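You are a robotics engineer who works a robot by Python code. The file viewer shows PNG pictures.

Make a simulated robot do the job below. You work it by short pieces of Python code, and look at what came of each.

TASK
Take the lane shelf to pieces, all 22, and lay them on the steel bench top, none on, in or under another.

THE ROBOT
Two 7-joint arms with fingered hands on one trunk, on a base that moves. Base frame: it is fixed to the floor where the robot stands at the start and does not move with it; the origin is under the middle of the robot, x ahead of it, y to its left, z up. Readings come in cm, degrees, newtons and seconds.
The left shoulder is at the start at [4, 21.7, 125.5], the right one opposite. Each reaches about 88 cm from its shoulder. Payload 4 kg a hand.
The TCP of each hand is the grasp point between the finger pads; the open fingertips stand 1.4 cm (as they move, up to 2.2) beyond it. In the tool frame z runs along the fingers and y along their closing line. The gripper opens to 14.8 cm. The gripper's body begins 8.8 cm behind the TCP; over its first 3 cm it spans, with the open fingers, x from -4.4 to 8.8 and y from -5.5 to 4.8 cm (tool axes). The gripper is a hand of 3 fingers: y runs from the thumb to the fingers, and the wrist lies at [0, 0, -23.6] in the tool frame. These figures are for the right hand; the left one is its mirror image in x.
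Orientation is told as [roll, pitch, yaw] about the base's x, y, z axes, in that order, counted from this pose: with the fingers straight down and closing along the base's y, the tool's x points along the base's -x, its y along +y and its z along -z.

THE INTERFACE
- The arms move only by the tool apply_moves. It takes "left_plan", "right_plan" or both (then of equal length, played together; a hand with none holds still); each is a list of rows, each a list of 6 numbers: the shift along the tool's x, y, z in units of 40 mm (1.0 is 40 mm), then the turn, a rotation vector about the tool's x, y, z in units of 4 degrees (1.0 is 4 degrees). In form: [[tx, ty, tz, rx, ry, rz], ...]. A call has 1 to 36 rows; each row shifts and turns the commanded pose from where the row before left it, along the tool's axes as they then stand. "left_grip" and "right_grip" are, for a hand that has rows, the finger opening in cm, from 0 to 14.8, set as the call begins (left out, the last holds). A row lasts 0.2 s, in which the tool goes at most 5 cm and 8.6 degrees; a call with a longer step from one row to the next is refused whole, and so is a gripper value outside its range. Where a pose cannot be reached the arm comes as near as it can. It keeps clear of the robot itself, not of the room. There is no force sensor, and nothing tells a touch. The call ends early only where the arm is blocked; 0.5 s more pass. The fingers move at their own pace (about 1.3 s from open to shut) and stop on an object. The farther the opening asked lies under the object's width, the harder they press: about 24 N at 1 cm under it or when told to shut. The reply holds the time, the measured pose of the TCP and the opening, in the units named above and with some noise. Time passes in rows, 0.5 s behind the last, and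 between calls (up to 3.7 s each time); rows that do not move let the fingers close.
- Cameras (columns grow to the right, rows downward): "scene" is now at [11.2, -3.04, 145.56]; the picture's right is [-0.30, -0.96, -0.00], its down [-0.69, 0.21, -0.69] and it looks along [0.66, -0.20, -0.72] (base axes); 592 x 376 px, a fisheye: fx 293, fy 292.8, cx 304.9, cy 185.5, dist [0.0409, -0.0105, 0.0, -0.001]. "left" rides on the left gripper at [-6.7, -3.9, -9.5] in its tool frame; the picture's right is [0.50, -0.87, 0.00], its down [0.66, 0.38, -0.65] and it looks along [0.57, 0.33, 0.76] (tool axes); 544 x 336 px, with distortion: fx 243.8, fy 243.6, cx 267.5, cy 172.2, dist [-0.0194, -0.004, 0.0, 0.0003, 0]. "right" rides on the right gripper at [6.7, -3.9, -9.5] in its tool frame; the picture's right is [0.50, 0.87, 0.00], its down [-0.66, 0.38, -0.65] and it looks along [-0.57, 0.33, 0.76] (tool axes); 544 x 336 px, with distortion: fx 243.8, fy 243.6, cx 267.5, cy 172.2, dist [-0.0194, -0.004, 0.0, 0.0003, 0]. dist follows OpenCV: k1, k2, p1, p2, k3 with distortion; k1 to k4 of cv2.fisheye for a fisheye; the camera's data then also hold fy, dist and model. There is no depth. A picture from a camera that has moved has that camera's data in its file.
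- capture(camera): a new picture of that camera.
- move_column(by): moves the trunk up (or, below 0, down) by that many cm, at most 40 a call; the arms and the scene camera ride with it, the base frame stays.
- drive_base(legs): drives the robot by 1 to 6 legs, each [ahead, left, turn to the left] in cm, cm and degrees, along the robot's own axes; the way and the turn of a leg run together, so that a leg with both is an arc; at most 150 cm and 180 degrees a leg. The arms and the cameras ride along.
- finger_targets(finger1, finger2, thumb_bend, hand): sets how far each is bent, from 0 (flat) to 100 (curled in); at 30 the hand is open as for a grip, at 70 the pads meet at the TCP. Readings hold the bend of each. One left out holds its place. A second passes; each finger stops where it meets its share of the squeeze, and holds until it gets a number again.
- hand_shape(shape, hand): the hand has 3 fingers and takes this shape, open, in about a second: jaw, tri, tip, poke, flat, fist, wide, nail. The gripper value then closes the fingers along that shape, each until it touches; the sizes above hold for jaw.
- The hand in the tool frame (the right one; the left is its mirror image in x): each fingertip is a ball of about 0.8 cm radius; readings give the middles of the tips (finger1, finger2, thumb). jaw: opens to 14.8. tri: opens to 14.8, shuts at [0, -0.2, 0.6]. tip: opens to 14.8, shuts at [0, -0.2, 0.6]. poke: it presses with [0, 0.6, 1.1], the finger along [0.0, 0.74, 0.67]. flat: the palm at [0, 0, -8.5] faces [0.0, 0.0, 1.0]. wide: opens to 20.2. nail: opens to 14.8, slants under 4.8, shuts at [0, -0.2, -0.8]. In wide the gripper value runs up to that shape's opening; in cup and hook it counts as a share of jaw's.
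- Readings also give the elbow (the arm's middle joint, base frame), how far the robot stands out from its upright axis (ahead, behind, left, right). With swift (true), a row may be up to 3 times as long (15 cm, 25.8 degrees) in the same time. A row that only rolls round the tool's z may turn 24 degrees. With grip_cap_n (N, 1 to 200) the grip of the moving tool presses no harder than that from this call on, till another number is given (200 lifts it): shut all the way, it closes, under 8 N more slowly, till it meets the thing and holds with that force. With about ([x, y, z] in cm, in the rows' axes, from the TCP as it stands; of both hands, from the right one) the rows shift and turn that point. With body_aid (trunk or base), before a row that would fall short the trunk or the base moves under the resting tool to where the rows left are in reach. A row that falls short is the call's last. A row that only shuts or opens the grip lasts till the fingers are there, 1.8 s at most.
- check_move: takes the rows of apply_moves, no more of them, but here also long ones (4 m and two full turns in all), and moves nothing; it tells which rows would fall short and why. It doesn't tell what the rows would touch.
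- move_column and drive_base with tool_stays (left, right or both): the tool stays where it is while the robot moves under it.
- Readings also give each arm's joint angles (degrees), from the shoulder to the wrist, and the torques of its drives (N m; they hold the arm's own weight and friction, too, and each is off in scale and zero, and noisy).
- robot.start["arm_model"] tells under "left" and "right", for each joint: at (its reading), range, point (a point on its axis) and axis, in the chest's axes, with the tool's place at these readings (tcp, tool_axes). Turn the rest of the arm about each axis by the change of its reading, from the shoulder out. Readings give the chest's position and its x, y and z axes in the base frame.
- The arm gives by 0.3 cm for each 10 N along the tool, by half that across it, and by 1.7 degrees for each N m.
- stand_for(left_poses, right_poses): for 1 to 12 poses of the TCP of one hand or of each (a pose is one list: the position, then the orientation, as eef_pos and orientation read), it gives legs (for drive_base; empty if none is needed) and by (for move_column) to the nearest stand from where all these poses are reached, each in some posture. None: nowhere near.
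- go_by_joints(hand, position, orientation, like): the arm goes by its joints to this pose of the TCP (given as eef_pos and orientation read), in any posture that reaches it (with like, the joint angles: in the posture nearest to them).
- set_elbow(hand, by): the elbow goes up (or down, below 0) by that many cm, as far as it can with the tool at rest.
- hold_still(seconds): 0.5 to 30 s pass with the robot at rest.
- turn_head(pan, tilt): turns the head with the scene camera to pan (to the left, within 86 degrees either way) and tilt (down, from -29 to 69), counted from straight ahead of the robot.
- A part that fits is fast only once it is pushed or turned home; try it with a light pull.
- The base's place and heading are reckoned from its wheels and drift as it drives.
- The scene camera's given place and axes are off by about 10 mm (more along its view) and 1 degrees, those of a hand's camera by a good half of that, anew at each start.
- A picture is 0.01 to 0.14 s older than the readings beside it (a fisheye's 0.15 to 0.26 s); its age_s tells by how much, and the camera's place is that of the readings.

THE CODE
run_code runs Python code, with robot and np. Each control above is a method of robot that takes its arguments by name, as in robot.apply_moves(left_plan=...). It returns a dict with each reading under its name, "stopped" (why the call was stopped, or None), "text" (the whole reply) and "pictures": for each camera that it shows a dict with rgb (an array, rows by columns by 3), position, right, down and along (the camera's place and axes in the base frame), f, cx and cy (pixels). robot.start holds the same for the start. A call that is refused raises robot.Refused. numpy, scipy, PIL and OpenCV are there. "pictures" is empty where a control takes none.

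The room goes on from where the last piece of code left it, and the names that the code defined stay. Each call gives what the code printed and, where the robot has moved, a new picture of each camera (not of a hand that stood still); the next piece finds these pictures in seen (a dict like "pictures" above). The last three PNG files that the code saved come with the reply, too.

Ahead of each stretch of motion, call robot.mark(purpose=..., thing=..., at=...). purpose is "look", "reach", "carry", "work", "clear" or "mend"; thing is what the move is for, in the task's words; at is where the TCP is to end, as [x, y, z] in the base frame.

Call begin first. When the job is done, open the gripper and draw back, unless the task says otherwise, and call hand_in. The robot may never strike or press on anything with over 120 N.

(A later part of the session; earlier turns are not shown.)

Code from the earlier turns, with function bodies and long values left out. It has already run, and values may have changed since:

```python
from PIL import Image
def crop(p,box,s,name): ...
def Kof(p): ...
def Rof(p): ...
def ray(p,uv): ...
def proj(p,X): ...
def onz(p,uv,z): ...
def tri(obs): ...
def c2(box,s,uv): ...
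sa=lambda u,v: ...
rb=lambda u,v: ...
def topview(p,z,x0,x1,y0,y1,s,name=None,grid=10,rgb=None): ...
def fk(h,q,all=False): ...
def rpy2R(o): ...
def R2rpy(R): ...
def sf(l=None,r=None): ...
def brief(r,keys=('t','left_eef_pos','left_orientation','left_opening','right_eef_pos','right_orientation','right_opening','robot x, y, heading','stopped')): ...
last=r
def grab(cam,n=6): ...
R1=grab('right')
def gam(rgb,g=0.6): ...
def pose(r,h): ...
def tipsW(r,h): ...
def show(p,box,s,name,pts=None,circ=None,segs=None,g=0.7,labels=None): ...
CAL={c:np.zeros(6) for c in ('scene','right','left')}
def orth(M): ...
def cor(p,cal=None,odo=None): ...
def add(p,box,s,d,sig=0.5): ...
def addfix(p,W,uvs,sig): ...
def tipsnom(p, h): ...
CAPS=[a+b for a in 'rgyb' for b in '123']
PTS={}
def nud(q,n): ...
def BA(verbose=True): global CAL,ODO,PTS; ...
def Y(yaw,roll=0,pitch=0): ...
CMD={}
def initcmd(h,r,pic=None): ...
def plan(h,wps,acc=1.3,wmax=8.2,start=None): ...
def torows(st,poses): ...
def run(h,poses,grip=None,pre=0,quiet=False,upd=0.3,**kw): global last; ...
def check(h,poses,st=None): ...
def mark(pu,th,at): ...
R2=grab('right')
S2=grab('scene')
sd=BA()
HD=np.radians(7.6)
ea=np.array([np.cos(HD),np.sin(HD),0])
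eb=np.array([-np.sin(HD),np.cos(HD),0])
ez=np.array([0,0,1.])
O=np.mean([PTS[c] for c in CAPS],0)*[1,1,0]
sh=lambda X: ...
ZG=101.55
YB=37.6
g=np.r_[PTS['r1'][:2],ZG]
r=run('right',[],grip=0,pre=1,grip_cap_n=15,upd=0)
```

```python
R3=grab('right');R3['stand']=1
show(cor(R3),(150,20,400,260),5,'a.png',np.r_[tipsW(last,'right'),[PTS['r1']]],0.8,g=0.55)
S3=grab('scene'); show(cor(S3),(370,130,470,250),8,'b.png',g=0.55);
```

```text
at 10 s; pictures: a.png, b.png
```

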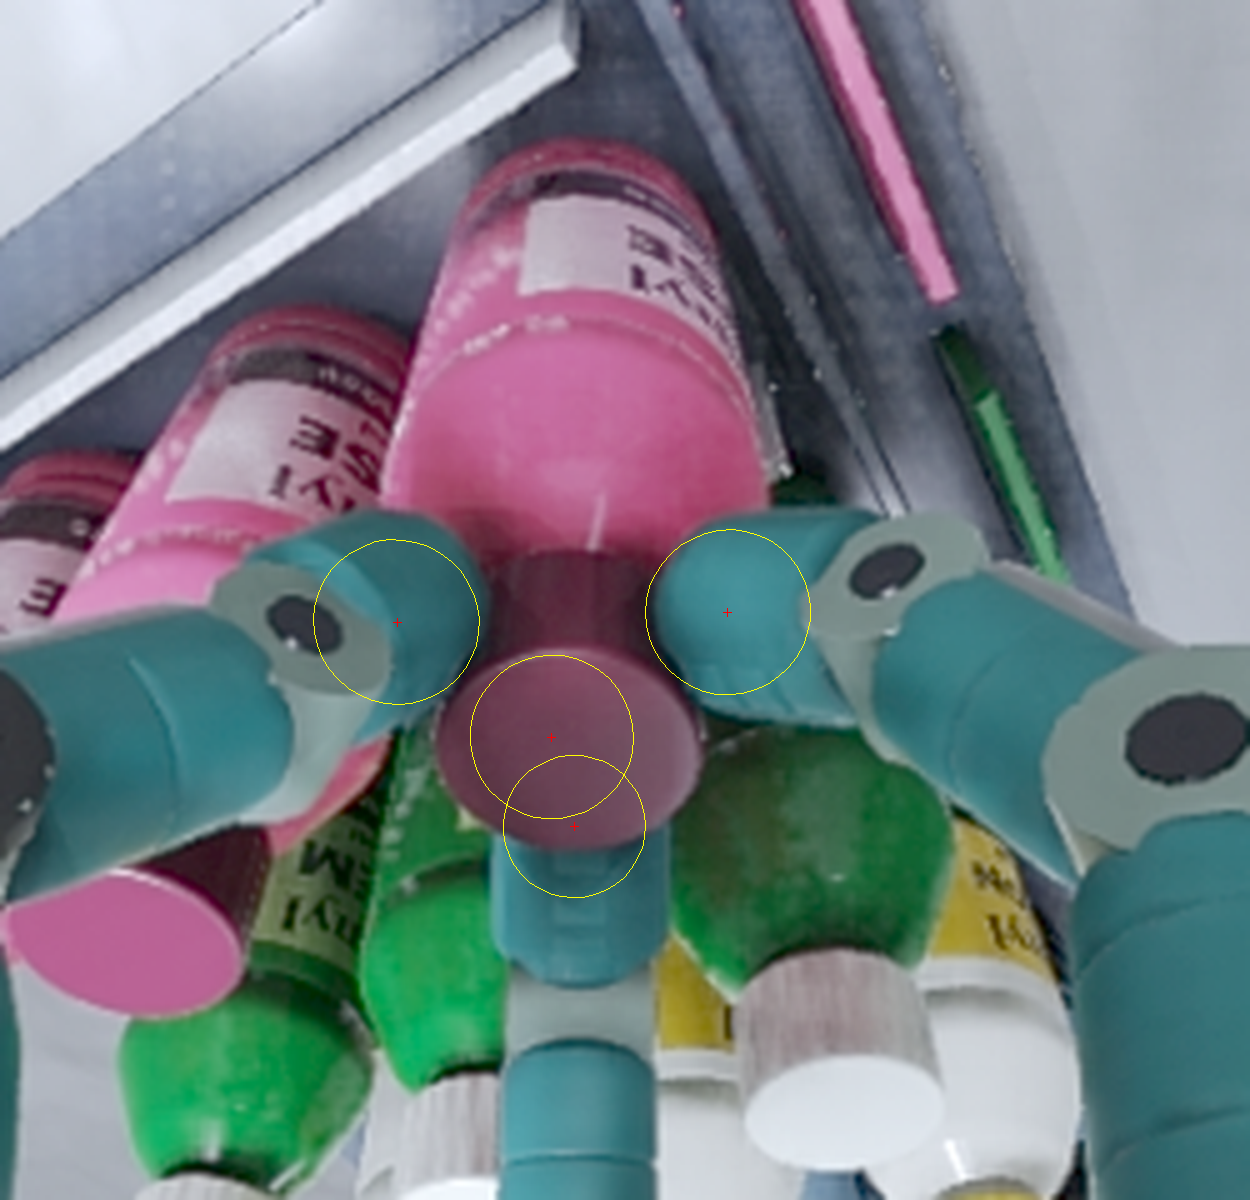

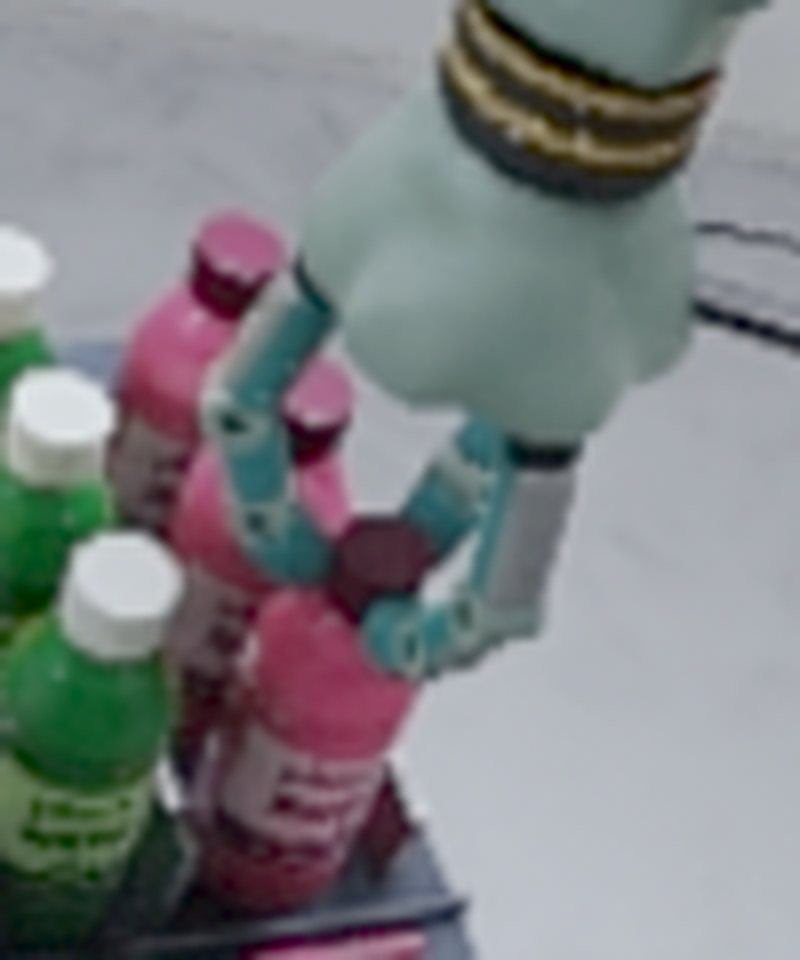

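```python
add(R3,(150,20),5,dict(g1=(846,1108),r2=(122,945),D5f=(567,55),T4l=(945,298),T3r=(984,398)),0.6)
SPOT=dict(r1=(71.5,-89),r2=(73,-81.5),r3=(74.6,-74),g1=(64,-87.5),g2=(65.6,-80),g3=(67.2,-72.5))
DZ=1.5
def carrypath(h,spot,yaw,lift=7.0,via=None):
    p=CMD[h][0]; R=CMD[h][1]; e=np.r_[spot,p[2]-DZ]
    w=[(p+[0,0,lift],R,2.2,3.0)]
    if via is not None: w.append((np.r_[via,p[2]+lift],Y(yaw),5,4.5))
    w+=[(np.r_[spot,p[2]+lift-1.5],Y(yaw),4,4.5),(e+[0,0,1.0],Y(yaw),0,2.5),(e,Y(yaw),0,0.6)]
    return plan(h,w,acc=1.0)
ps=carrypath('right',SPOT['r1'],YB); check('right',ps)
mark('carry','pink bottle (front)',ps[-1][0])
r=run('right',ps,upd=0); print(r['right_fingertips'],r['right_joint torques'])
```

```text
16 every row is in reach
right fingertips at the last pose, as now bent (base frame): [[69.6, -89.2, 99.8], [72.1, -87.1, 99.8], [72.6, -90.4, 99.8]]
t 14.4 n 16 right [ 71.54 -88.86 100.26] [-0.1, 0.0, 37.6] open 2.45 err [0.04 0.14 0.16] [-0.08 -0.06 -0.  ] q [-35.4, 102.8, 14.2, 67.3, -97.4, 88.1, 26.1]  
[[1.54, 0.89, 0.51], [-1.71, 0.97, 0.49], [-0.04, -1.87, 0.5]] [10.37, 18.27, 4.77, -1.33, 0.05, 0.21, 0.05]
at 14 s; pictures: scene, right
```

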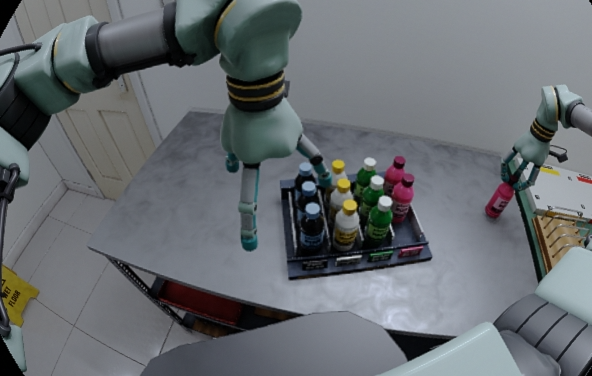

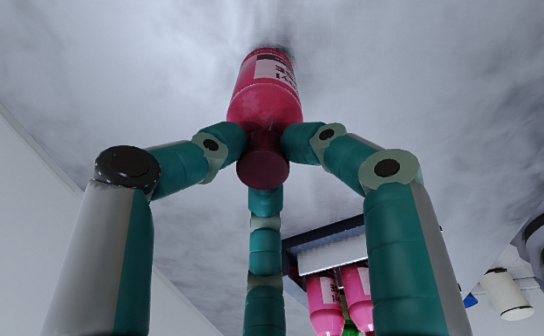

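```python
R4=grab('right');R4['stand']=1
a=show(R3,(200,20,330,200),5,None,g=0.6);b=show(R4,(200,20,330,200),5,None,g=0.6)
Image.fromarray(np.hstack([a,b])).save('a.png')
S4=grab('scene'); show(cor(S4),(460,150,560,250),8,'b.png',g=0.7)
show(cor(R4),(270,200,390,300),8,'c.png',[PTS[k] for k in ('D5b','D5f','wallRB','wallRF','wall0','r2','r3')],g=0.6);
```

```text
at 14 s; pictures: a.png, b.png, c.png
```

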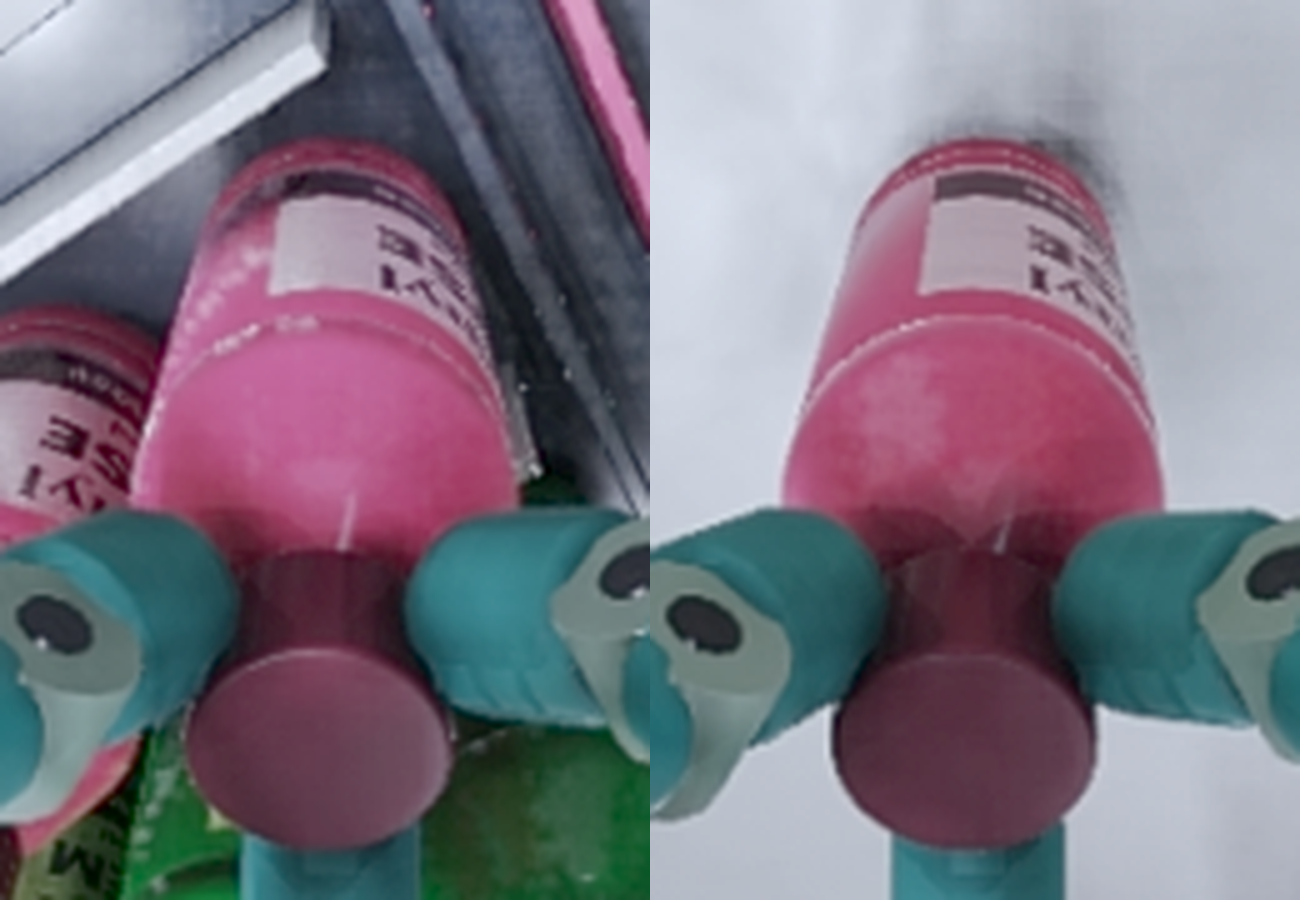

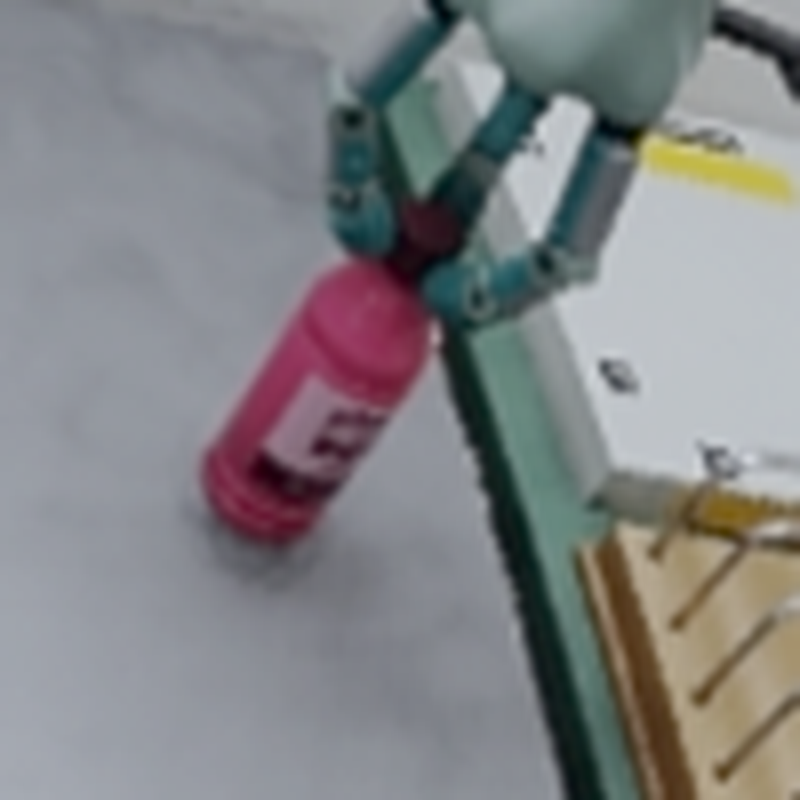

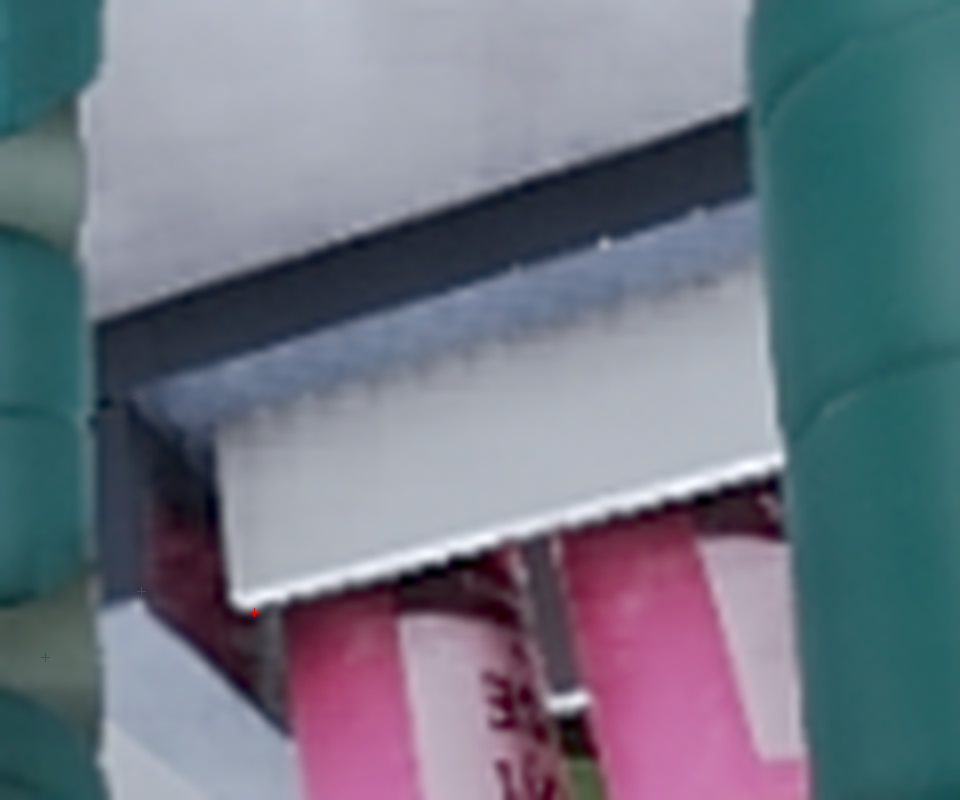

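```python
def onplane(p,uv,X0,n):
    d=ray(p,uv); return p['position']+d*((X0-p['position'])@n/(d@n))
q=cor(R4); gimg=R4['rgb'].astype(float).mean(2)
for u in (300,320,340,355):
    col=gimg[205:270,u]; d=np.diff(col)
    i0=np.argmin(d); w=-d[i0-1:i0+2].clip(max=0); v0=205+0.5+i0+(w[2]-w[0])/w.sum()
    j=i0+4+np.argmax(d[i0+4:i0+14]); w=d[j-1:j+2].clip(min=0); v1=205+0.5+j+(w[2]-w[0])/w.sum()
    A=onplane(q,(u,v0),O-16.8*eb,eb);B=onplane(q,(u,v1),O-16.8*eb,eb); print(u,round(v0,1),round(v1,1),sh(A),sh(B),round(B[2]-A[2],2))
add(R4,(270,200),8,dict(D5b=(235,606),wallRF=(140,598),wall0=(133,400)),0.5)
sd=BA(False)
for n in ('D5b','D5f','wallRF','wall0','r2','r3','g1','T4l'): print(n,PTS[n],sh(PTS[n]),sd[3][n])
print(CAL)
```

```text
300 233.3 244.1 [  6.47 -16.8   85.72] [  6.68 -16.8   87.71] 1.99
320 226.9 237.8 [  2.92 -16.8   85.73] [  3.24 -16.8   87.69] 1.96
Traceback (most recent call last):
  File "code19", line 8, in <module>
    j=i0+4+np.argmax(d[i0+4:i0+14]); w=d[j-1:j+2].clip(min=0); v1=205+0.5+j+(w[2]-w[0])/w.sum()
           ~~~~~~~~~^^^^^^^^^^^^^^^
ValueError: attempt to get argmax of an empty sequence
at 14 s; pictures: none, as the robot has not moved
```

```python
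add(R4,(270,200),8,dict(D5b=(235,606),wallRF=(140,598),wall0=(133,400)),0.5)
sd=BA(False)
for n in ('D5b','D5f','wallRF','wall0','r2','r3','g1','T4l'): print(n,PTS[n],sh(PTS[n]),sd[3][n])
print(CAL)
p,R=CMD['right']
r=run('right',[(p-[0,0,0.35],R),(p-[0,0,0.6],R)],upd=0); print(r['right_joint torques'])
R5=grab('right')
a=show(R4,(200,20,330,200),5,None,g=0.6);b=show(R5,(200,20,330,200),5,None,g=0.6)
Image.fromarray(np.hstack([a,b])).save('a.png')
```

```text
D5b [ 77.81 -60.11  91.49] [  8.19 -14.52  91.49] [0.14 0.12 0.19]
D5f [ 61.87 -62.32  91.86] [ -7.9  -14.6   91.86] [0.09 0.1  0.32]
wallRF [ 79.16 -62.07  92.01] [  9.27 -16.65  92.01] [0.14 0.12 0.18]
wall0 [ 79.07 -62.1   87.84] [  9.18 -16.66  87.84] [0.15 0.13 0.2 ]
r2 [ 69.25 -57.61 101.93] [  0.04 -10.91 101.93] [0.11 0.09 0.12]
r3 [ 75.   -56.85 101.92] [  5.84 -10.91 101.92] [0.14 0.11 0.12]
g1 [ 62.44 -51.21 101.92] [ -5.87  -3.67 101.92] [0.08 0.08 0.12]
T4l [ 57.57 -56.55  90.95] [-11.4   -8.32  90.95] [0.09 0.1  0.21]
{'scene': array([-0.88,  0.64,  0.35,  1.12,  0.09, -0.81]), 'right': array([ 0.05, -0.14,  0.01,  0.21,  0.03, -0.01]), 'left': array([0.11, 0.24, 0.  , 0.38, 0.3 , 0.23])}
t 15.2 n 2 right [ 71.42 -88.83  99.66] [0.0, 0.1, 37.6] open 2.46 err [-0.08  0.17  0.16] [-0.06  0.08 -0.  ] q [-36.8, 102.9, 14.7, 67.3, -96.6, 87.0, 26.5]  
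[9.74, 17.39, 4.64, -1.11, 0.03, 0.06, 0.1]
at 15 s; pictures: scene, right, a.png
```

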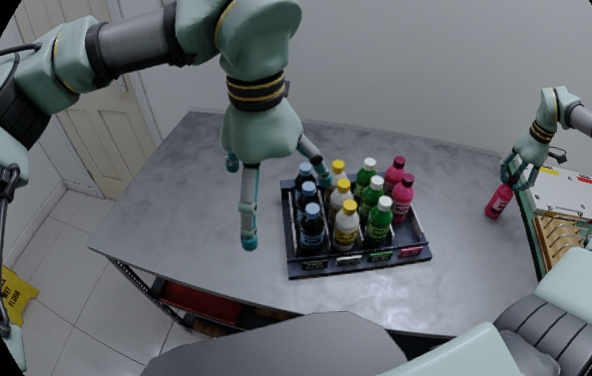

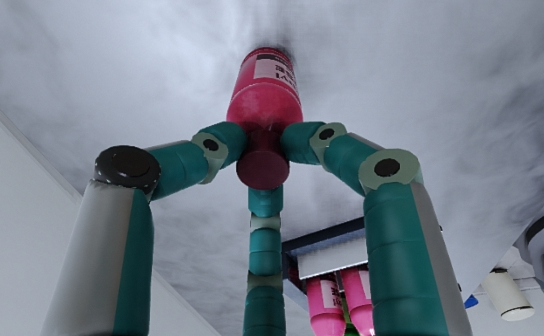

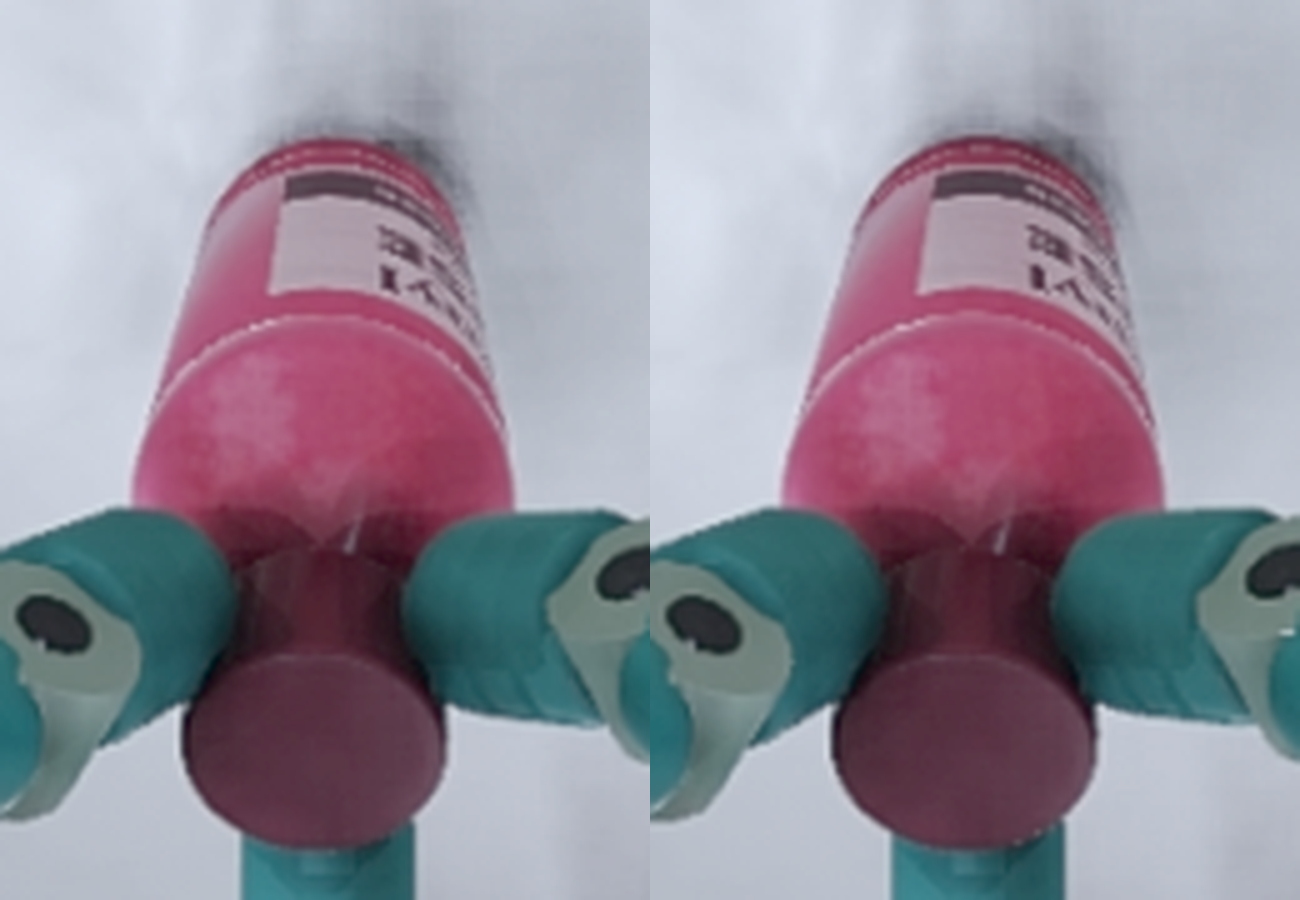

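```python
mark('clear','pink bottle (front)',CMD['right'][0]+[0,0,5])
r=run('right',[],grip=5.2,pre=1); print(r['right_joint torques'])
R6=grab('right')
a=show(R5,(200,20,330,200),5,None,g=0.6);b=show(R6,(200,20,330,200),5,None,g=0.6)
Image.fromarray(np.hstack([a,b])).save('a.png')
```

```text
t 16.4 n 1 right [ 71.4  -88.83  99.67] [-0.1, 0.0, 37.6] open 5.21 err [-0.1   0.17  0.17] [-0.08 -0.06 -0.  ] q [-36.8, 102.8, 14.7, 67.3, -96.6, 87.0, 26.5]  
[9.73, 16.73, 4.28, -1.08, 0.03, 0.11, 0.09]
at 16 s; pictures: scene, right, a.png
```

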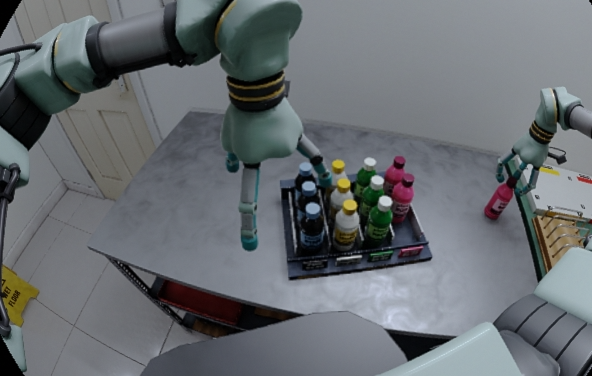

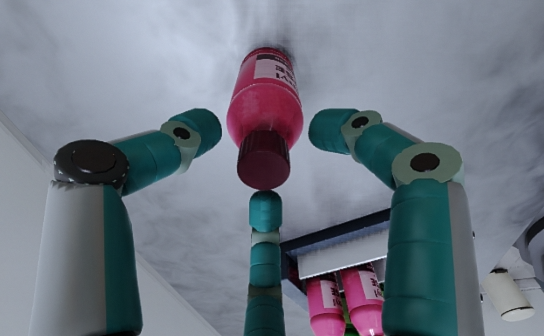

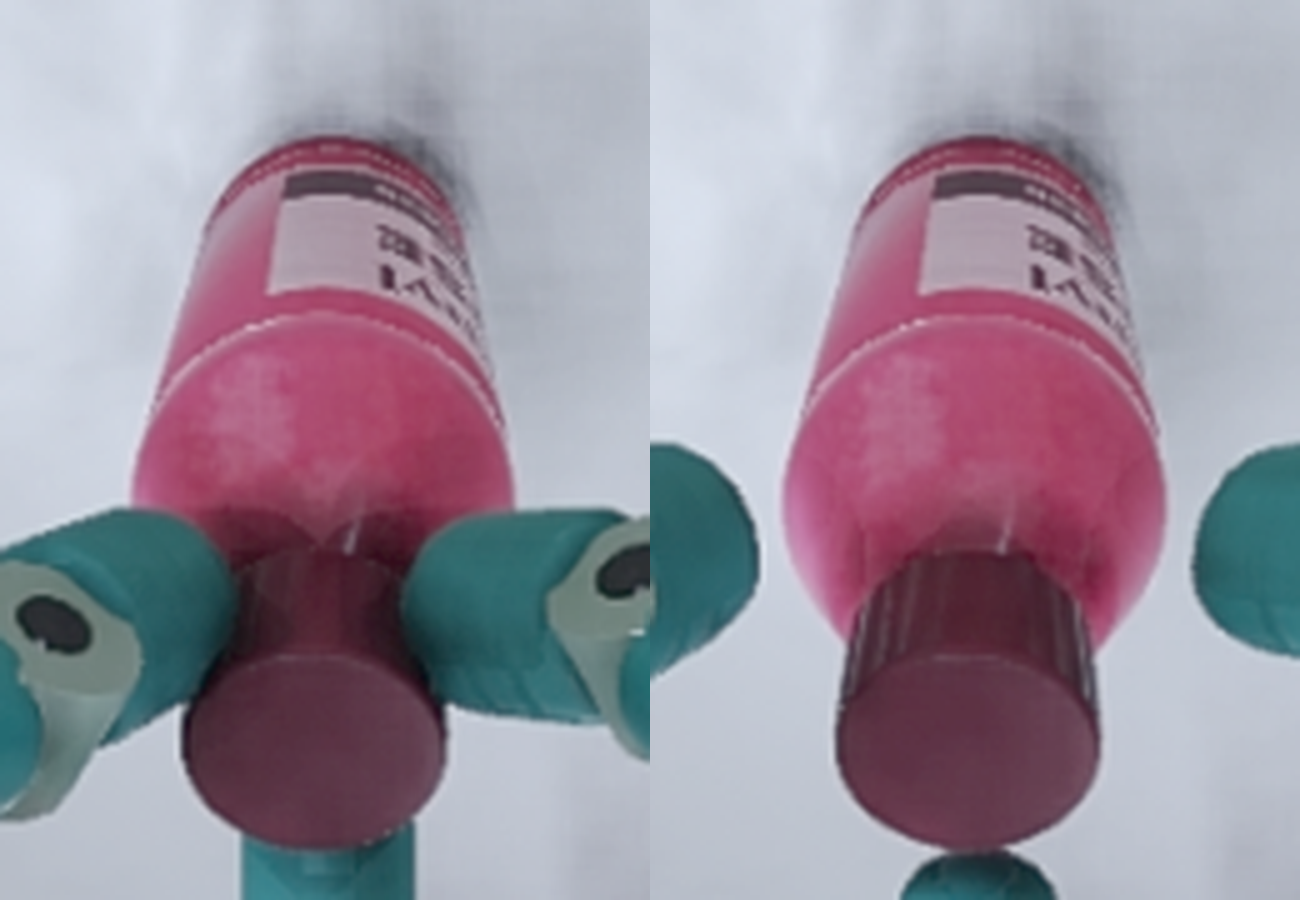

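```python
DZ=2.1; ZB=85.75
NAME=dict(r='pink bottle',g='green bottle',y='white bottle',b='black bottle'); ROWN={'1':'front','2':'middle','3':'back'}
def reachpath(h,g,yaw,zt=106.5):
    p,R=CMD[h]
    return plan(h,[(np.r_[p[:2],zt-0.3],R,3.2,3.5),(np.r_[g[:2],zt],Y(yaw),2.6,4.5),(g,Y(yaw),0,2.0)],acc=1.2)
def bottle(h,k,yaw,xy=None,spot=None,yaw2=None,reach=True,via=None):
    th='%s (%s)'%(NAME[k[0]],ROWN[k[1]])
    if reach:
        g=np.r_[PTS[k][:2] if xy is None else xy,ZG]
        mark('reach',th,g); run(h,reachpath(h,g,yaw),upd=0.2)
    r=run(h,[],grip=0,pre=1,grip_cap_n=15,upd=0,quiet=True)
    f=np.array(r[h+'_fingertips']); print(k,'closed',r[h+'_opening'],'centre',f.mean(0))
    assert 2.1<r[h+'_opening']<2.9
    ps=carrypath(h,SPOT[k] if spot is None else spot,yaw if yaw2 is None else yaw2,via=via)
    mark('carry',th,ps[-1][0]); r=run(h,ps,upd=0)
    assert 2.1<r[h+'_opening']<2.9
    a=grab(h,1)
    mark('clear',th,ps[-1][0]); run(h,[],grip=5.2,pre=1,quiet=True,upd=0.2)
    b=grab(h,1); return np.hstack([show(x,(190,20,340,200),2.2,None) for x in (a,b)])
ims=[bottle('right',k,YB) for k in ('r2','r3')]
Image.fromarray(np.hstack(ims)).save('a.png')
```

```text
t 20.4 n 14 right [ 69.22 -57.55 101.66] [-0.2, -0.2, 37.5] open 5.32 err [-0.03  0.06  0.11] [-0.04 -0.28 -0.1 ] q [-50.1, 123.2, 32.8, 107.1, -96.6, 75.0, 87.1]  
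r2 closed 2.32 centre [-0.07  0.08  0.49]
t 26.1 n 15 right [ 72.99 -81.56  99.64] [0.0, 0.0, 37.6] open 2.27 err [-0.01 -0.06  0.17] [ 0.  0. -0.] q [-42.6, 107.7, 18.9, 76.3, -94.0, 82.2, 40.1]  
t 30.2 n 12 right [ 74.75 -56.92 101.53] [0.1, 0.1, 37.6] open 5.29 err [-0.25 -0.07 -0.02] [ 0.02  0.14 -0.  ] q [-56.4, 129.4, 35.1, 92.5, -89.1, 74.5, 77.3]  
r3 closed 2.52 centre [-0.17 -0.03  0.48]
t 35.2 n 13 right [ 74.72 -74.1   99.49] [0.0, 0.0, 37.6] open 2.47 err [ 0.12 -0.1   0.04] [ 0.  0. -0.] q [-50.4, 113.5, 26.5, 82.1, -92.8, 79.0, 52.2]
at 37 s; pictures: scene, right, a.png
```

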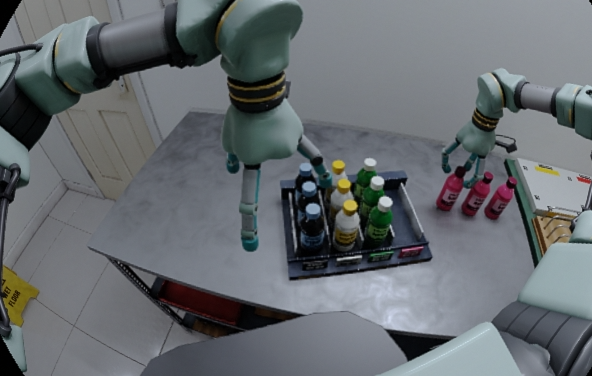

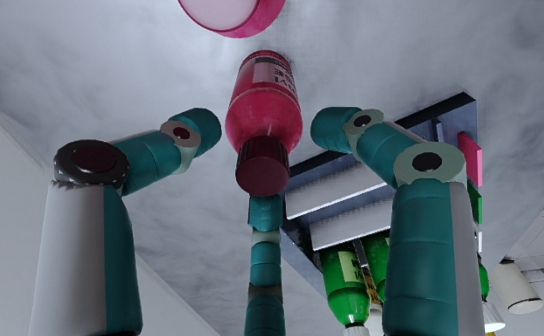

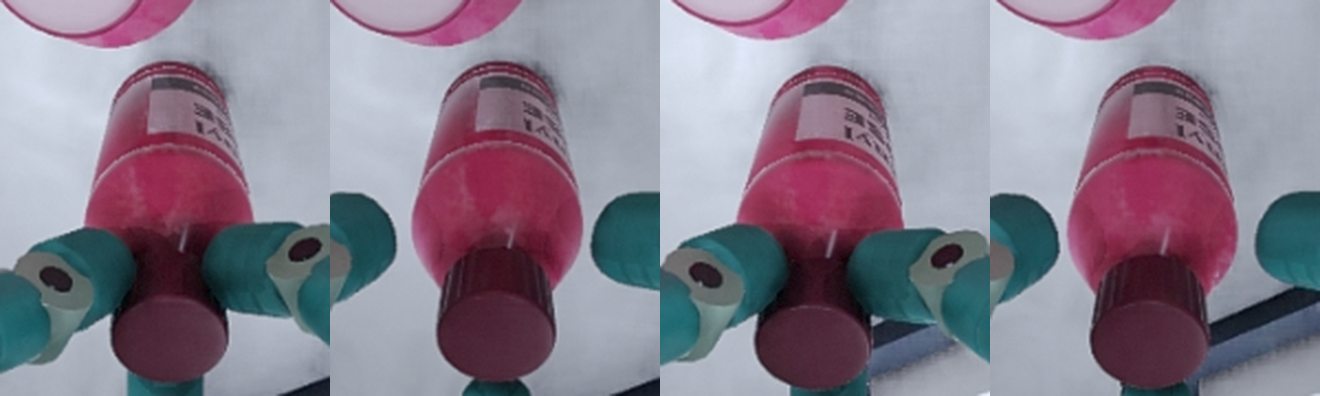

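```python
R7=grab('right');R7['stand']=1
ims=[bottle('right',k,YB) for k in ('g1','g2','g3')]
Image.fromarray(np.vstack([np.hstack(ims[:2]),np.hstack([ims[2],ims[2]*0])])).save('a.png')
```

```text
t 39.6 n 13 right [ 62.42 -51.22 101.69] [0.0, 0.1, 37.6] open 5.22 err [-0.02 -0.01  0.14] [-0.06  0.08 -0.  ] q [-51.1, 127.2, 37.0, 122.6, -100.8, 72.6, 108.2]  
g1 closed 2.23 centre [-0.04  0.1   0.53]
t 45.5 n 17 right [ 63.92 -87.53  99.45] [0.0, 0.0, 37.6] open 2.22 err [-0.08 -0.03 -0.03] [ 0.  0. -0.] q [24.3, 101.7, -42.9, 88.6, -103.5, 86.0, 36.8]  
t 50.5 n 15 right [ 68.2  -50.42 101.59] [0.0, 0.1, 37.6] open 5.21 err [-0.07 -0.04  0.04] [-0.06  0.08 -0.  ] q [-55.2, 131.7, 38.4, 109.1, -94.6, 71.8, 98.1]  
g2 closed 2.27 centre [-0.12  0.05  0.55]
t 56.8 n 16 right [ 65.68 -80.03  99.55] [0.0, 0.1, 37.6] open 2.26 err [ 0.08 -0.03  0.09] [-0.06  0.08 -0.  ] q [11.8, 96.1, -22.5, 97.3, -113.7, 94.0, 48.5]  
t 62.1 n 14 right [ 74.16 -49.65 101.52] [0.1, 0.0, 37.6] open 5.31 err [ 0.06 -0.07 -0.03] [ 0.08  0.06 -0.  ] q [-60.7, 136.6, 40.8, 93.7, -89.0, 73.5, 86.9]  
g3 closed 2.2 centre [-0.06  0.05  0.58]
t 68.0 n 15 right [ 67.24 -72.45  99.42] [0.1, 0.0, 37.6] open 2.19 err [ 0.04  0.05 -0.02] [ 0.08  0.06 -0.  ] q [-31.6, 103.6, 15.5, 102.8, -106.5, 84.5, 64.1]
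at 69 s; pictures: scene, right, a.png
```

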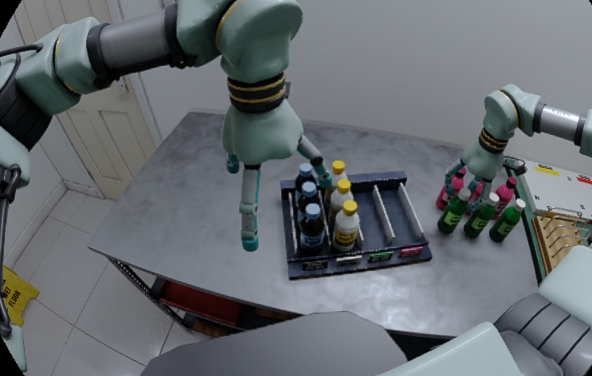

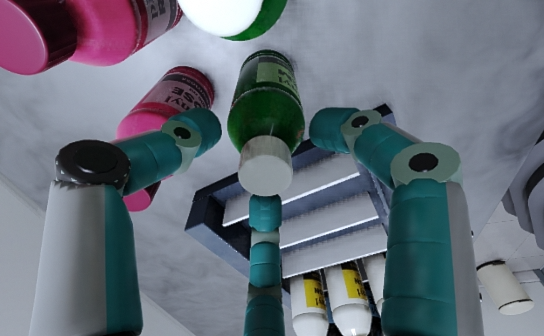

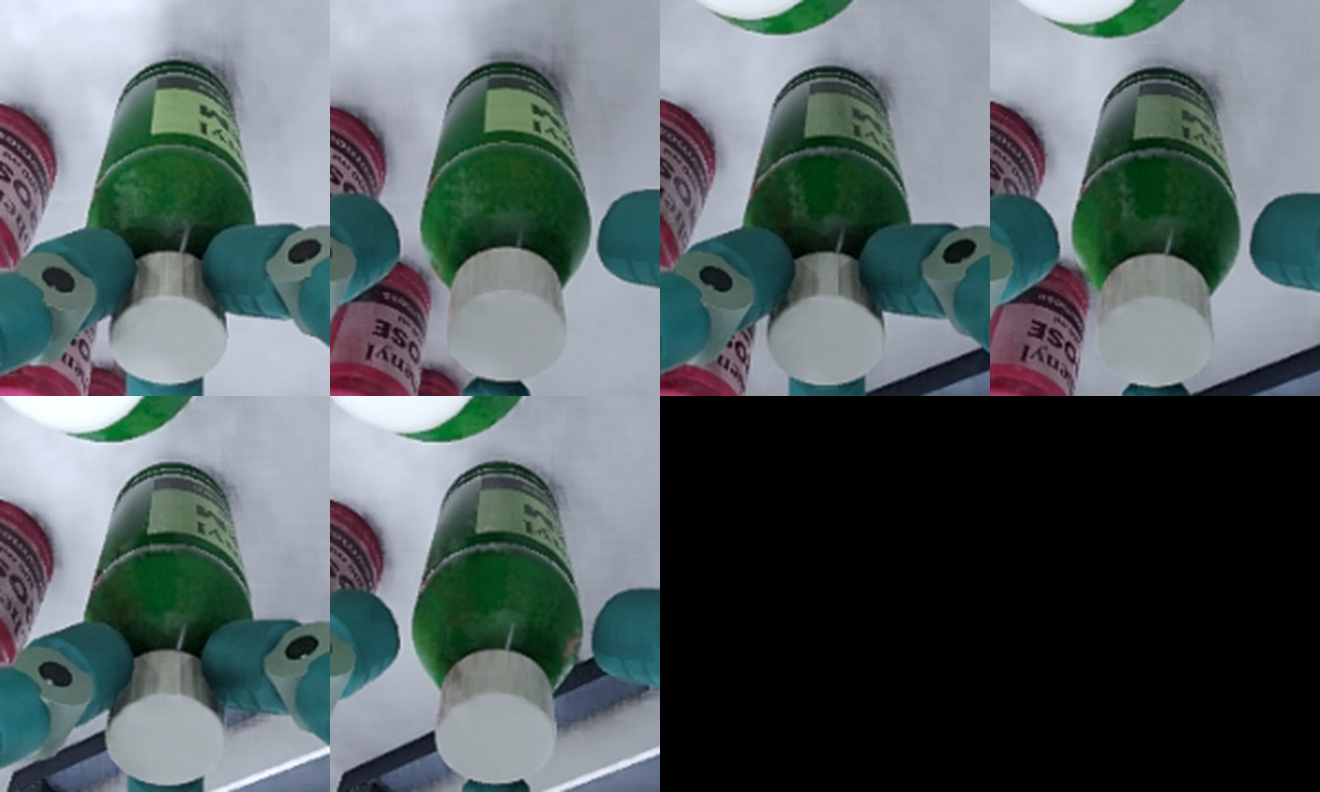

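```python
R8=grab('right');R8['stand']=1;S8=grab('scene');S8['stand']=1
def toolray(p,h,uv):
    t,Rw=tipsnom(p,h); q=cor(p,odo={}); return Rw.T@(q['position']-t),Rw.T@ray(q,uv)
def hub(p,uv,az,off):
    o,d=toolray(p,'right',uv); er=np.array([np.cos(az),np.sin(az),0]); n=np.array([-er[1],er[0],0]); n*=np.sign(n@o)
    X=o+d*((off-o@n)/(d@n)); return np.array([X@er,X[2]])
for off in (0.8,1.0):
    print(off,'DIP thumb',hub(R3,c2((150,20),5,(305,622)),-np.pi/2,off),'DIP f1',hub(R3,c2((150,20),5,(886,570)),np.radians(30),off),'PIP f1',hub(R3,c2((150,20),5,(1188,738)),np.radians(30),off),'PIP th',hub(R3,(127,162),-np.pi/2,off+.15))
    print(off,'open5.5: DIP f1',hub(R2,c2((0,0),2.6,(946,312)),np.radians(30),off),'PIP',hub(R2,c2((0,0),2.6,(1114,420)),np.radians(30),off))
W=lambda a,b,z:O+a*ea+b*eb+z*ez
def shelfsegs():
    s=[]
    for b in (-14.66,-7.33,0,7.33,14.66):
        s+=[(W(-7.95,b,91.7),W(8.0,b,91.7)),(W(-7.95,b,91.7),W(-7.95,b,87.75)),(W(8,b,91.7),W(8,b,87.75))]
    for b in (-11,-3.67,3.67,11):
        s+=[(W(-11.42,b-2.67,90.95),W(-11.42,b+2.67,90.95))]
    c=[W(-12.9,-16.75,87.75),W(-12.9,16.75,87.75),W(11.3,16.75,87.75),W(11.3,-16.75,87.75)]
    s+=[(c[i],c[(i+1)%4]) for i in range(4)]
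    return s
show(cor(R8),(170,90,420,300),5,'a.png',segs=shelfsegs(),g=0.6)
show(cor(S8),(270,150,450,290),7,'b.png',segs=shelfsegs(),g=0.6)
topview(cor(S8),ZB,25,100,-110,-30,12,'c.png',rgb=gam(S8['rgb'],0.8),grid=5);
```

```text
0.8 DIP thumb [ 2.95 -1.32] DIP f1 [ 3.44 -0.93] PIP f1 [ 4.79 -3.91] PIP th [ 5.08 -4.01]
0.8 open5.5: DIP f1 [ 4.91 -1.1 ] PIP [ 5.78 -4.25]
1.0 DIP thumb [ 2.97 -1.59] DIP f1 [ 3.46 -1.23] PIP f1 [ 4.76 -4.1 ] PIP th [ 5.04 -4.2 ]
1.0 open5.5: DIP f1 [ 4.88 -1.39] PIP [ 5.72 -4.43]
at 69 s; pictures: a.png, b.png, c.png
```

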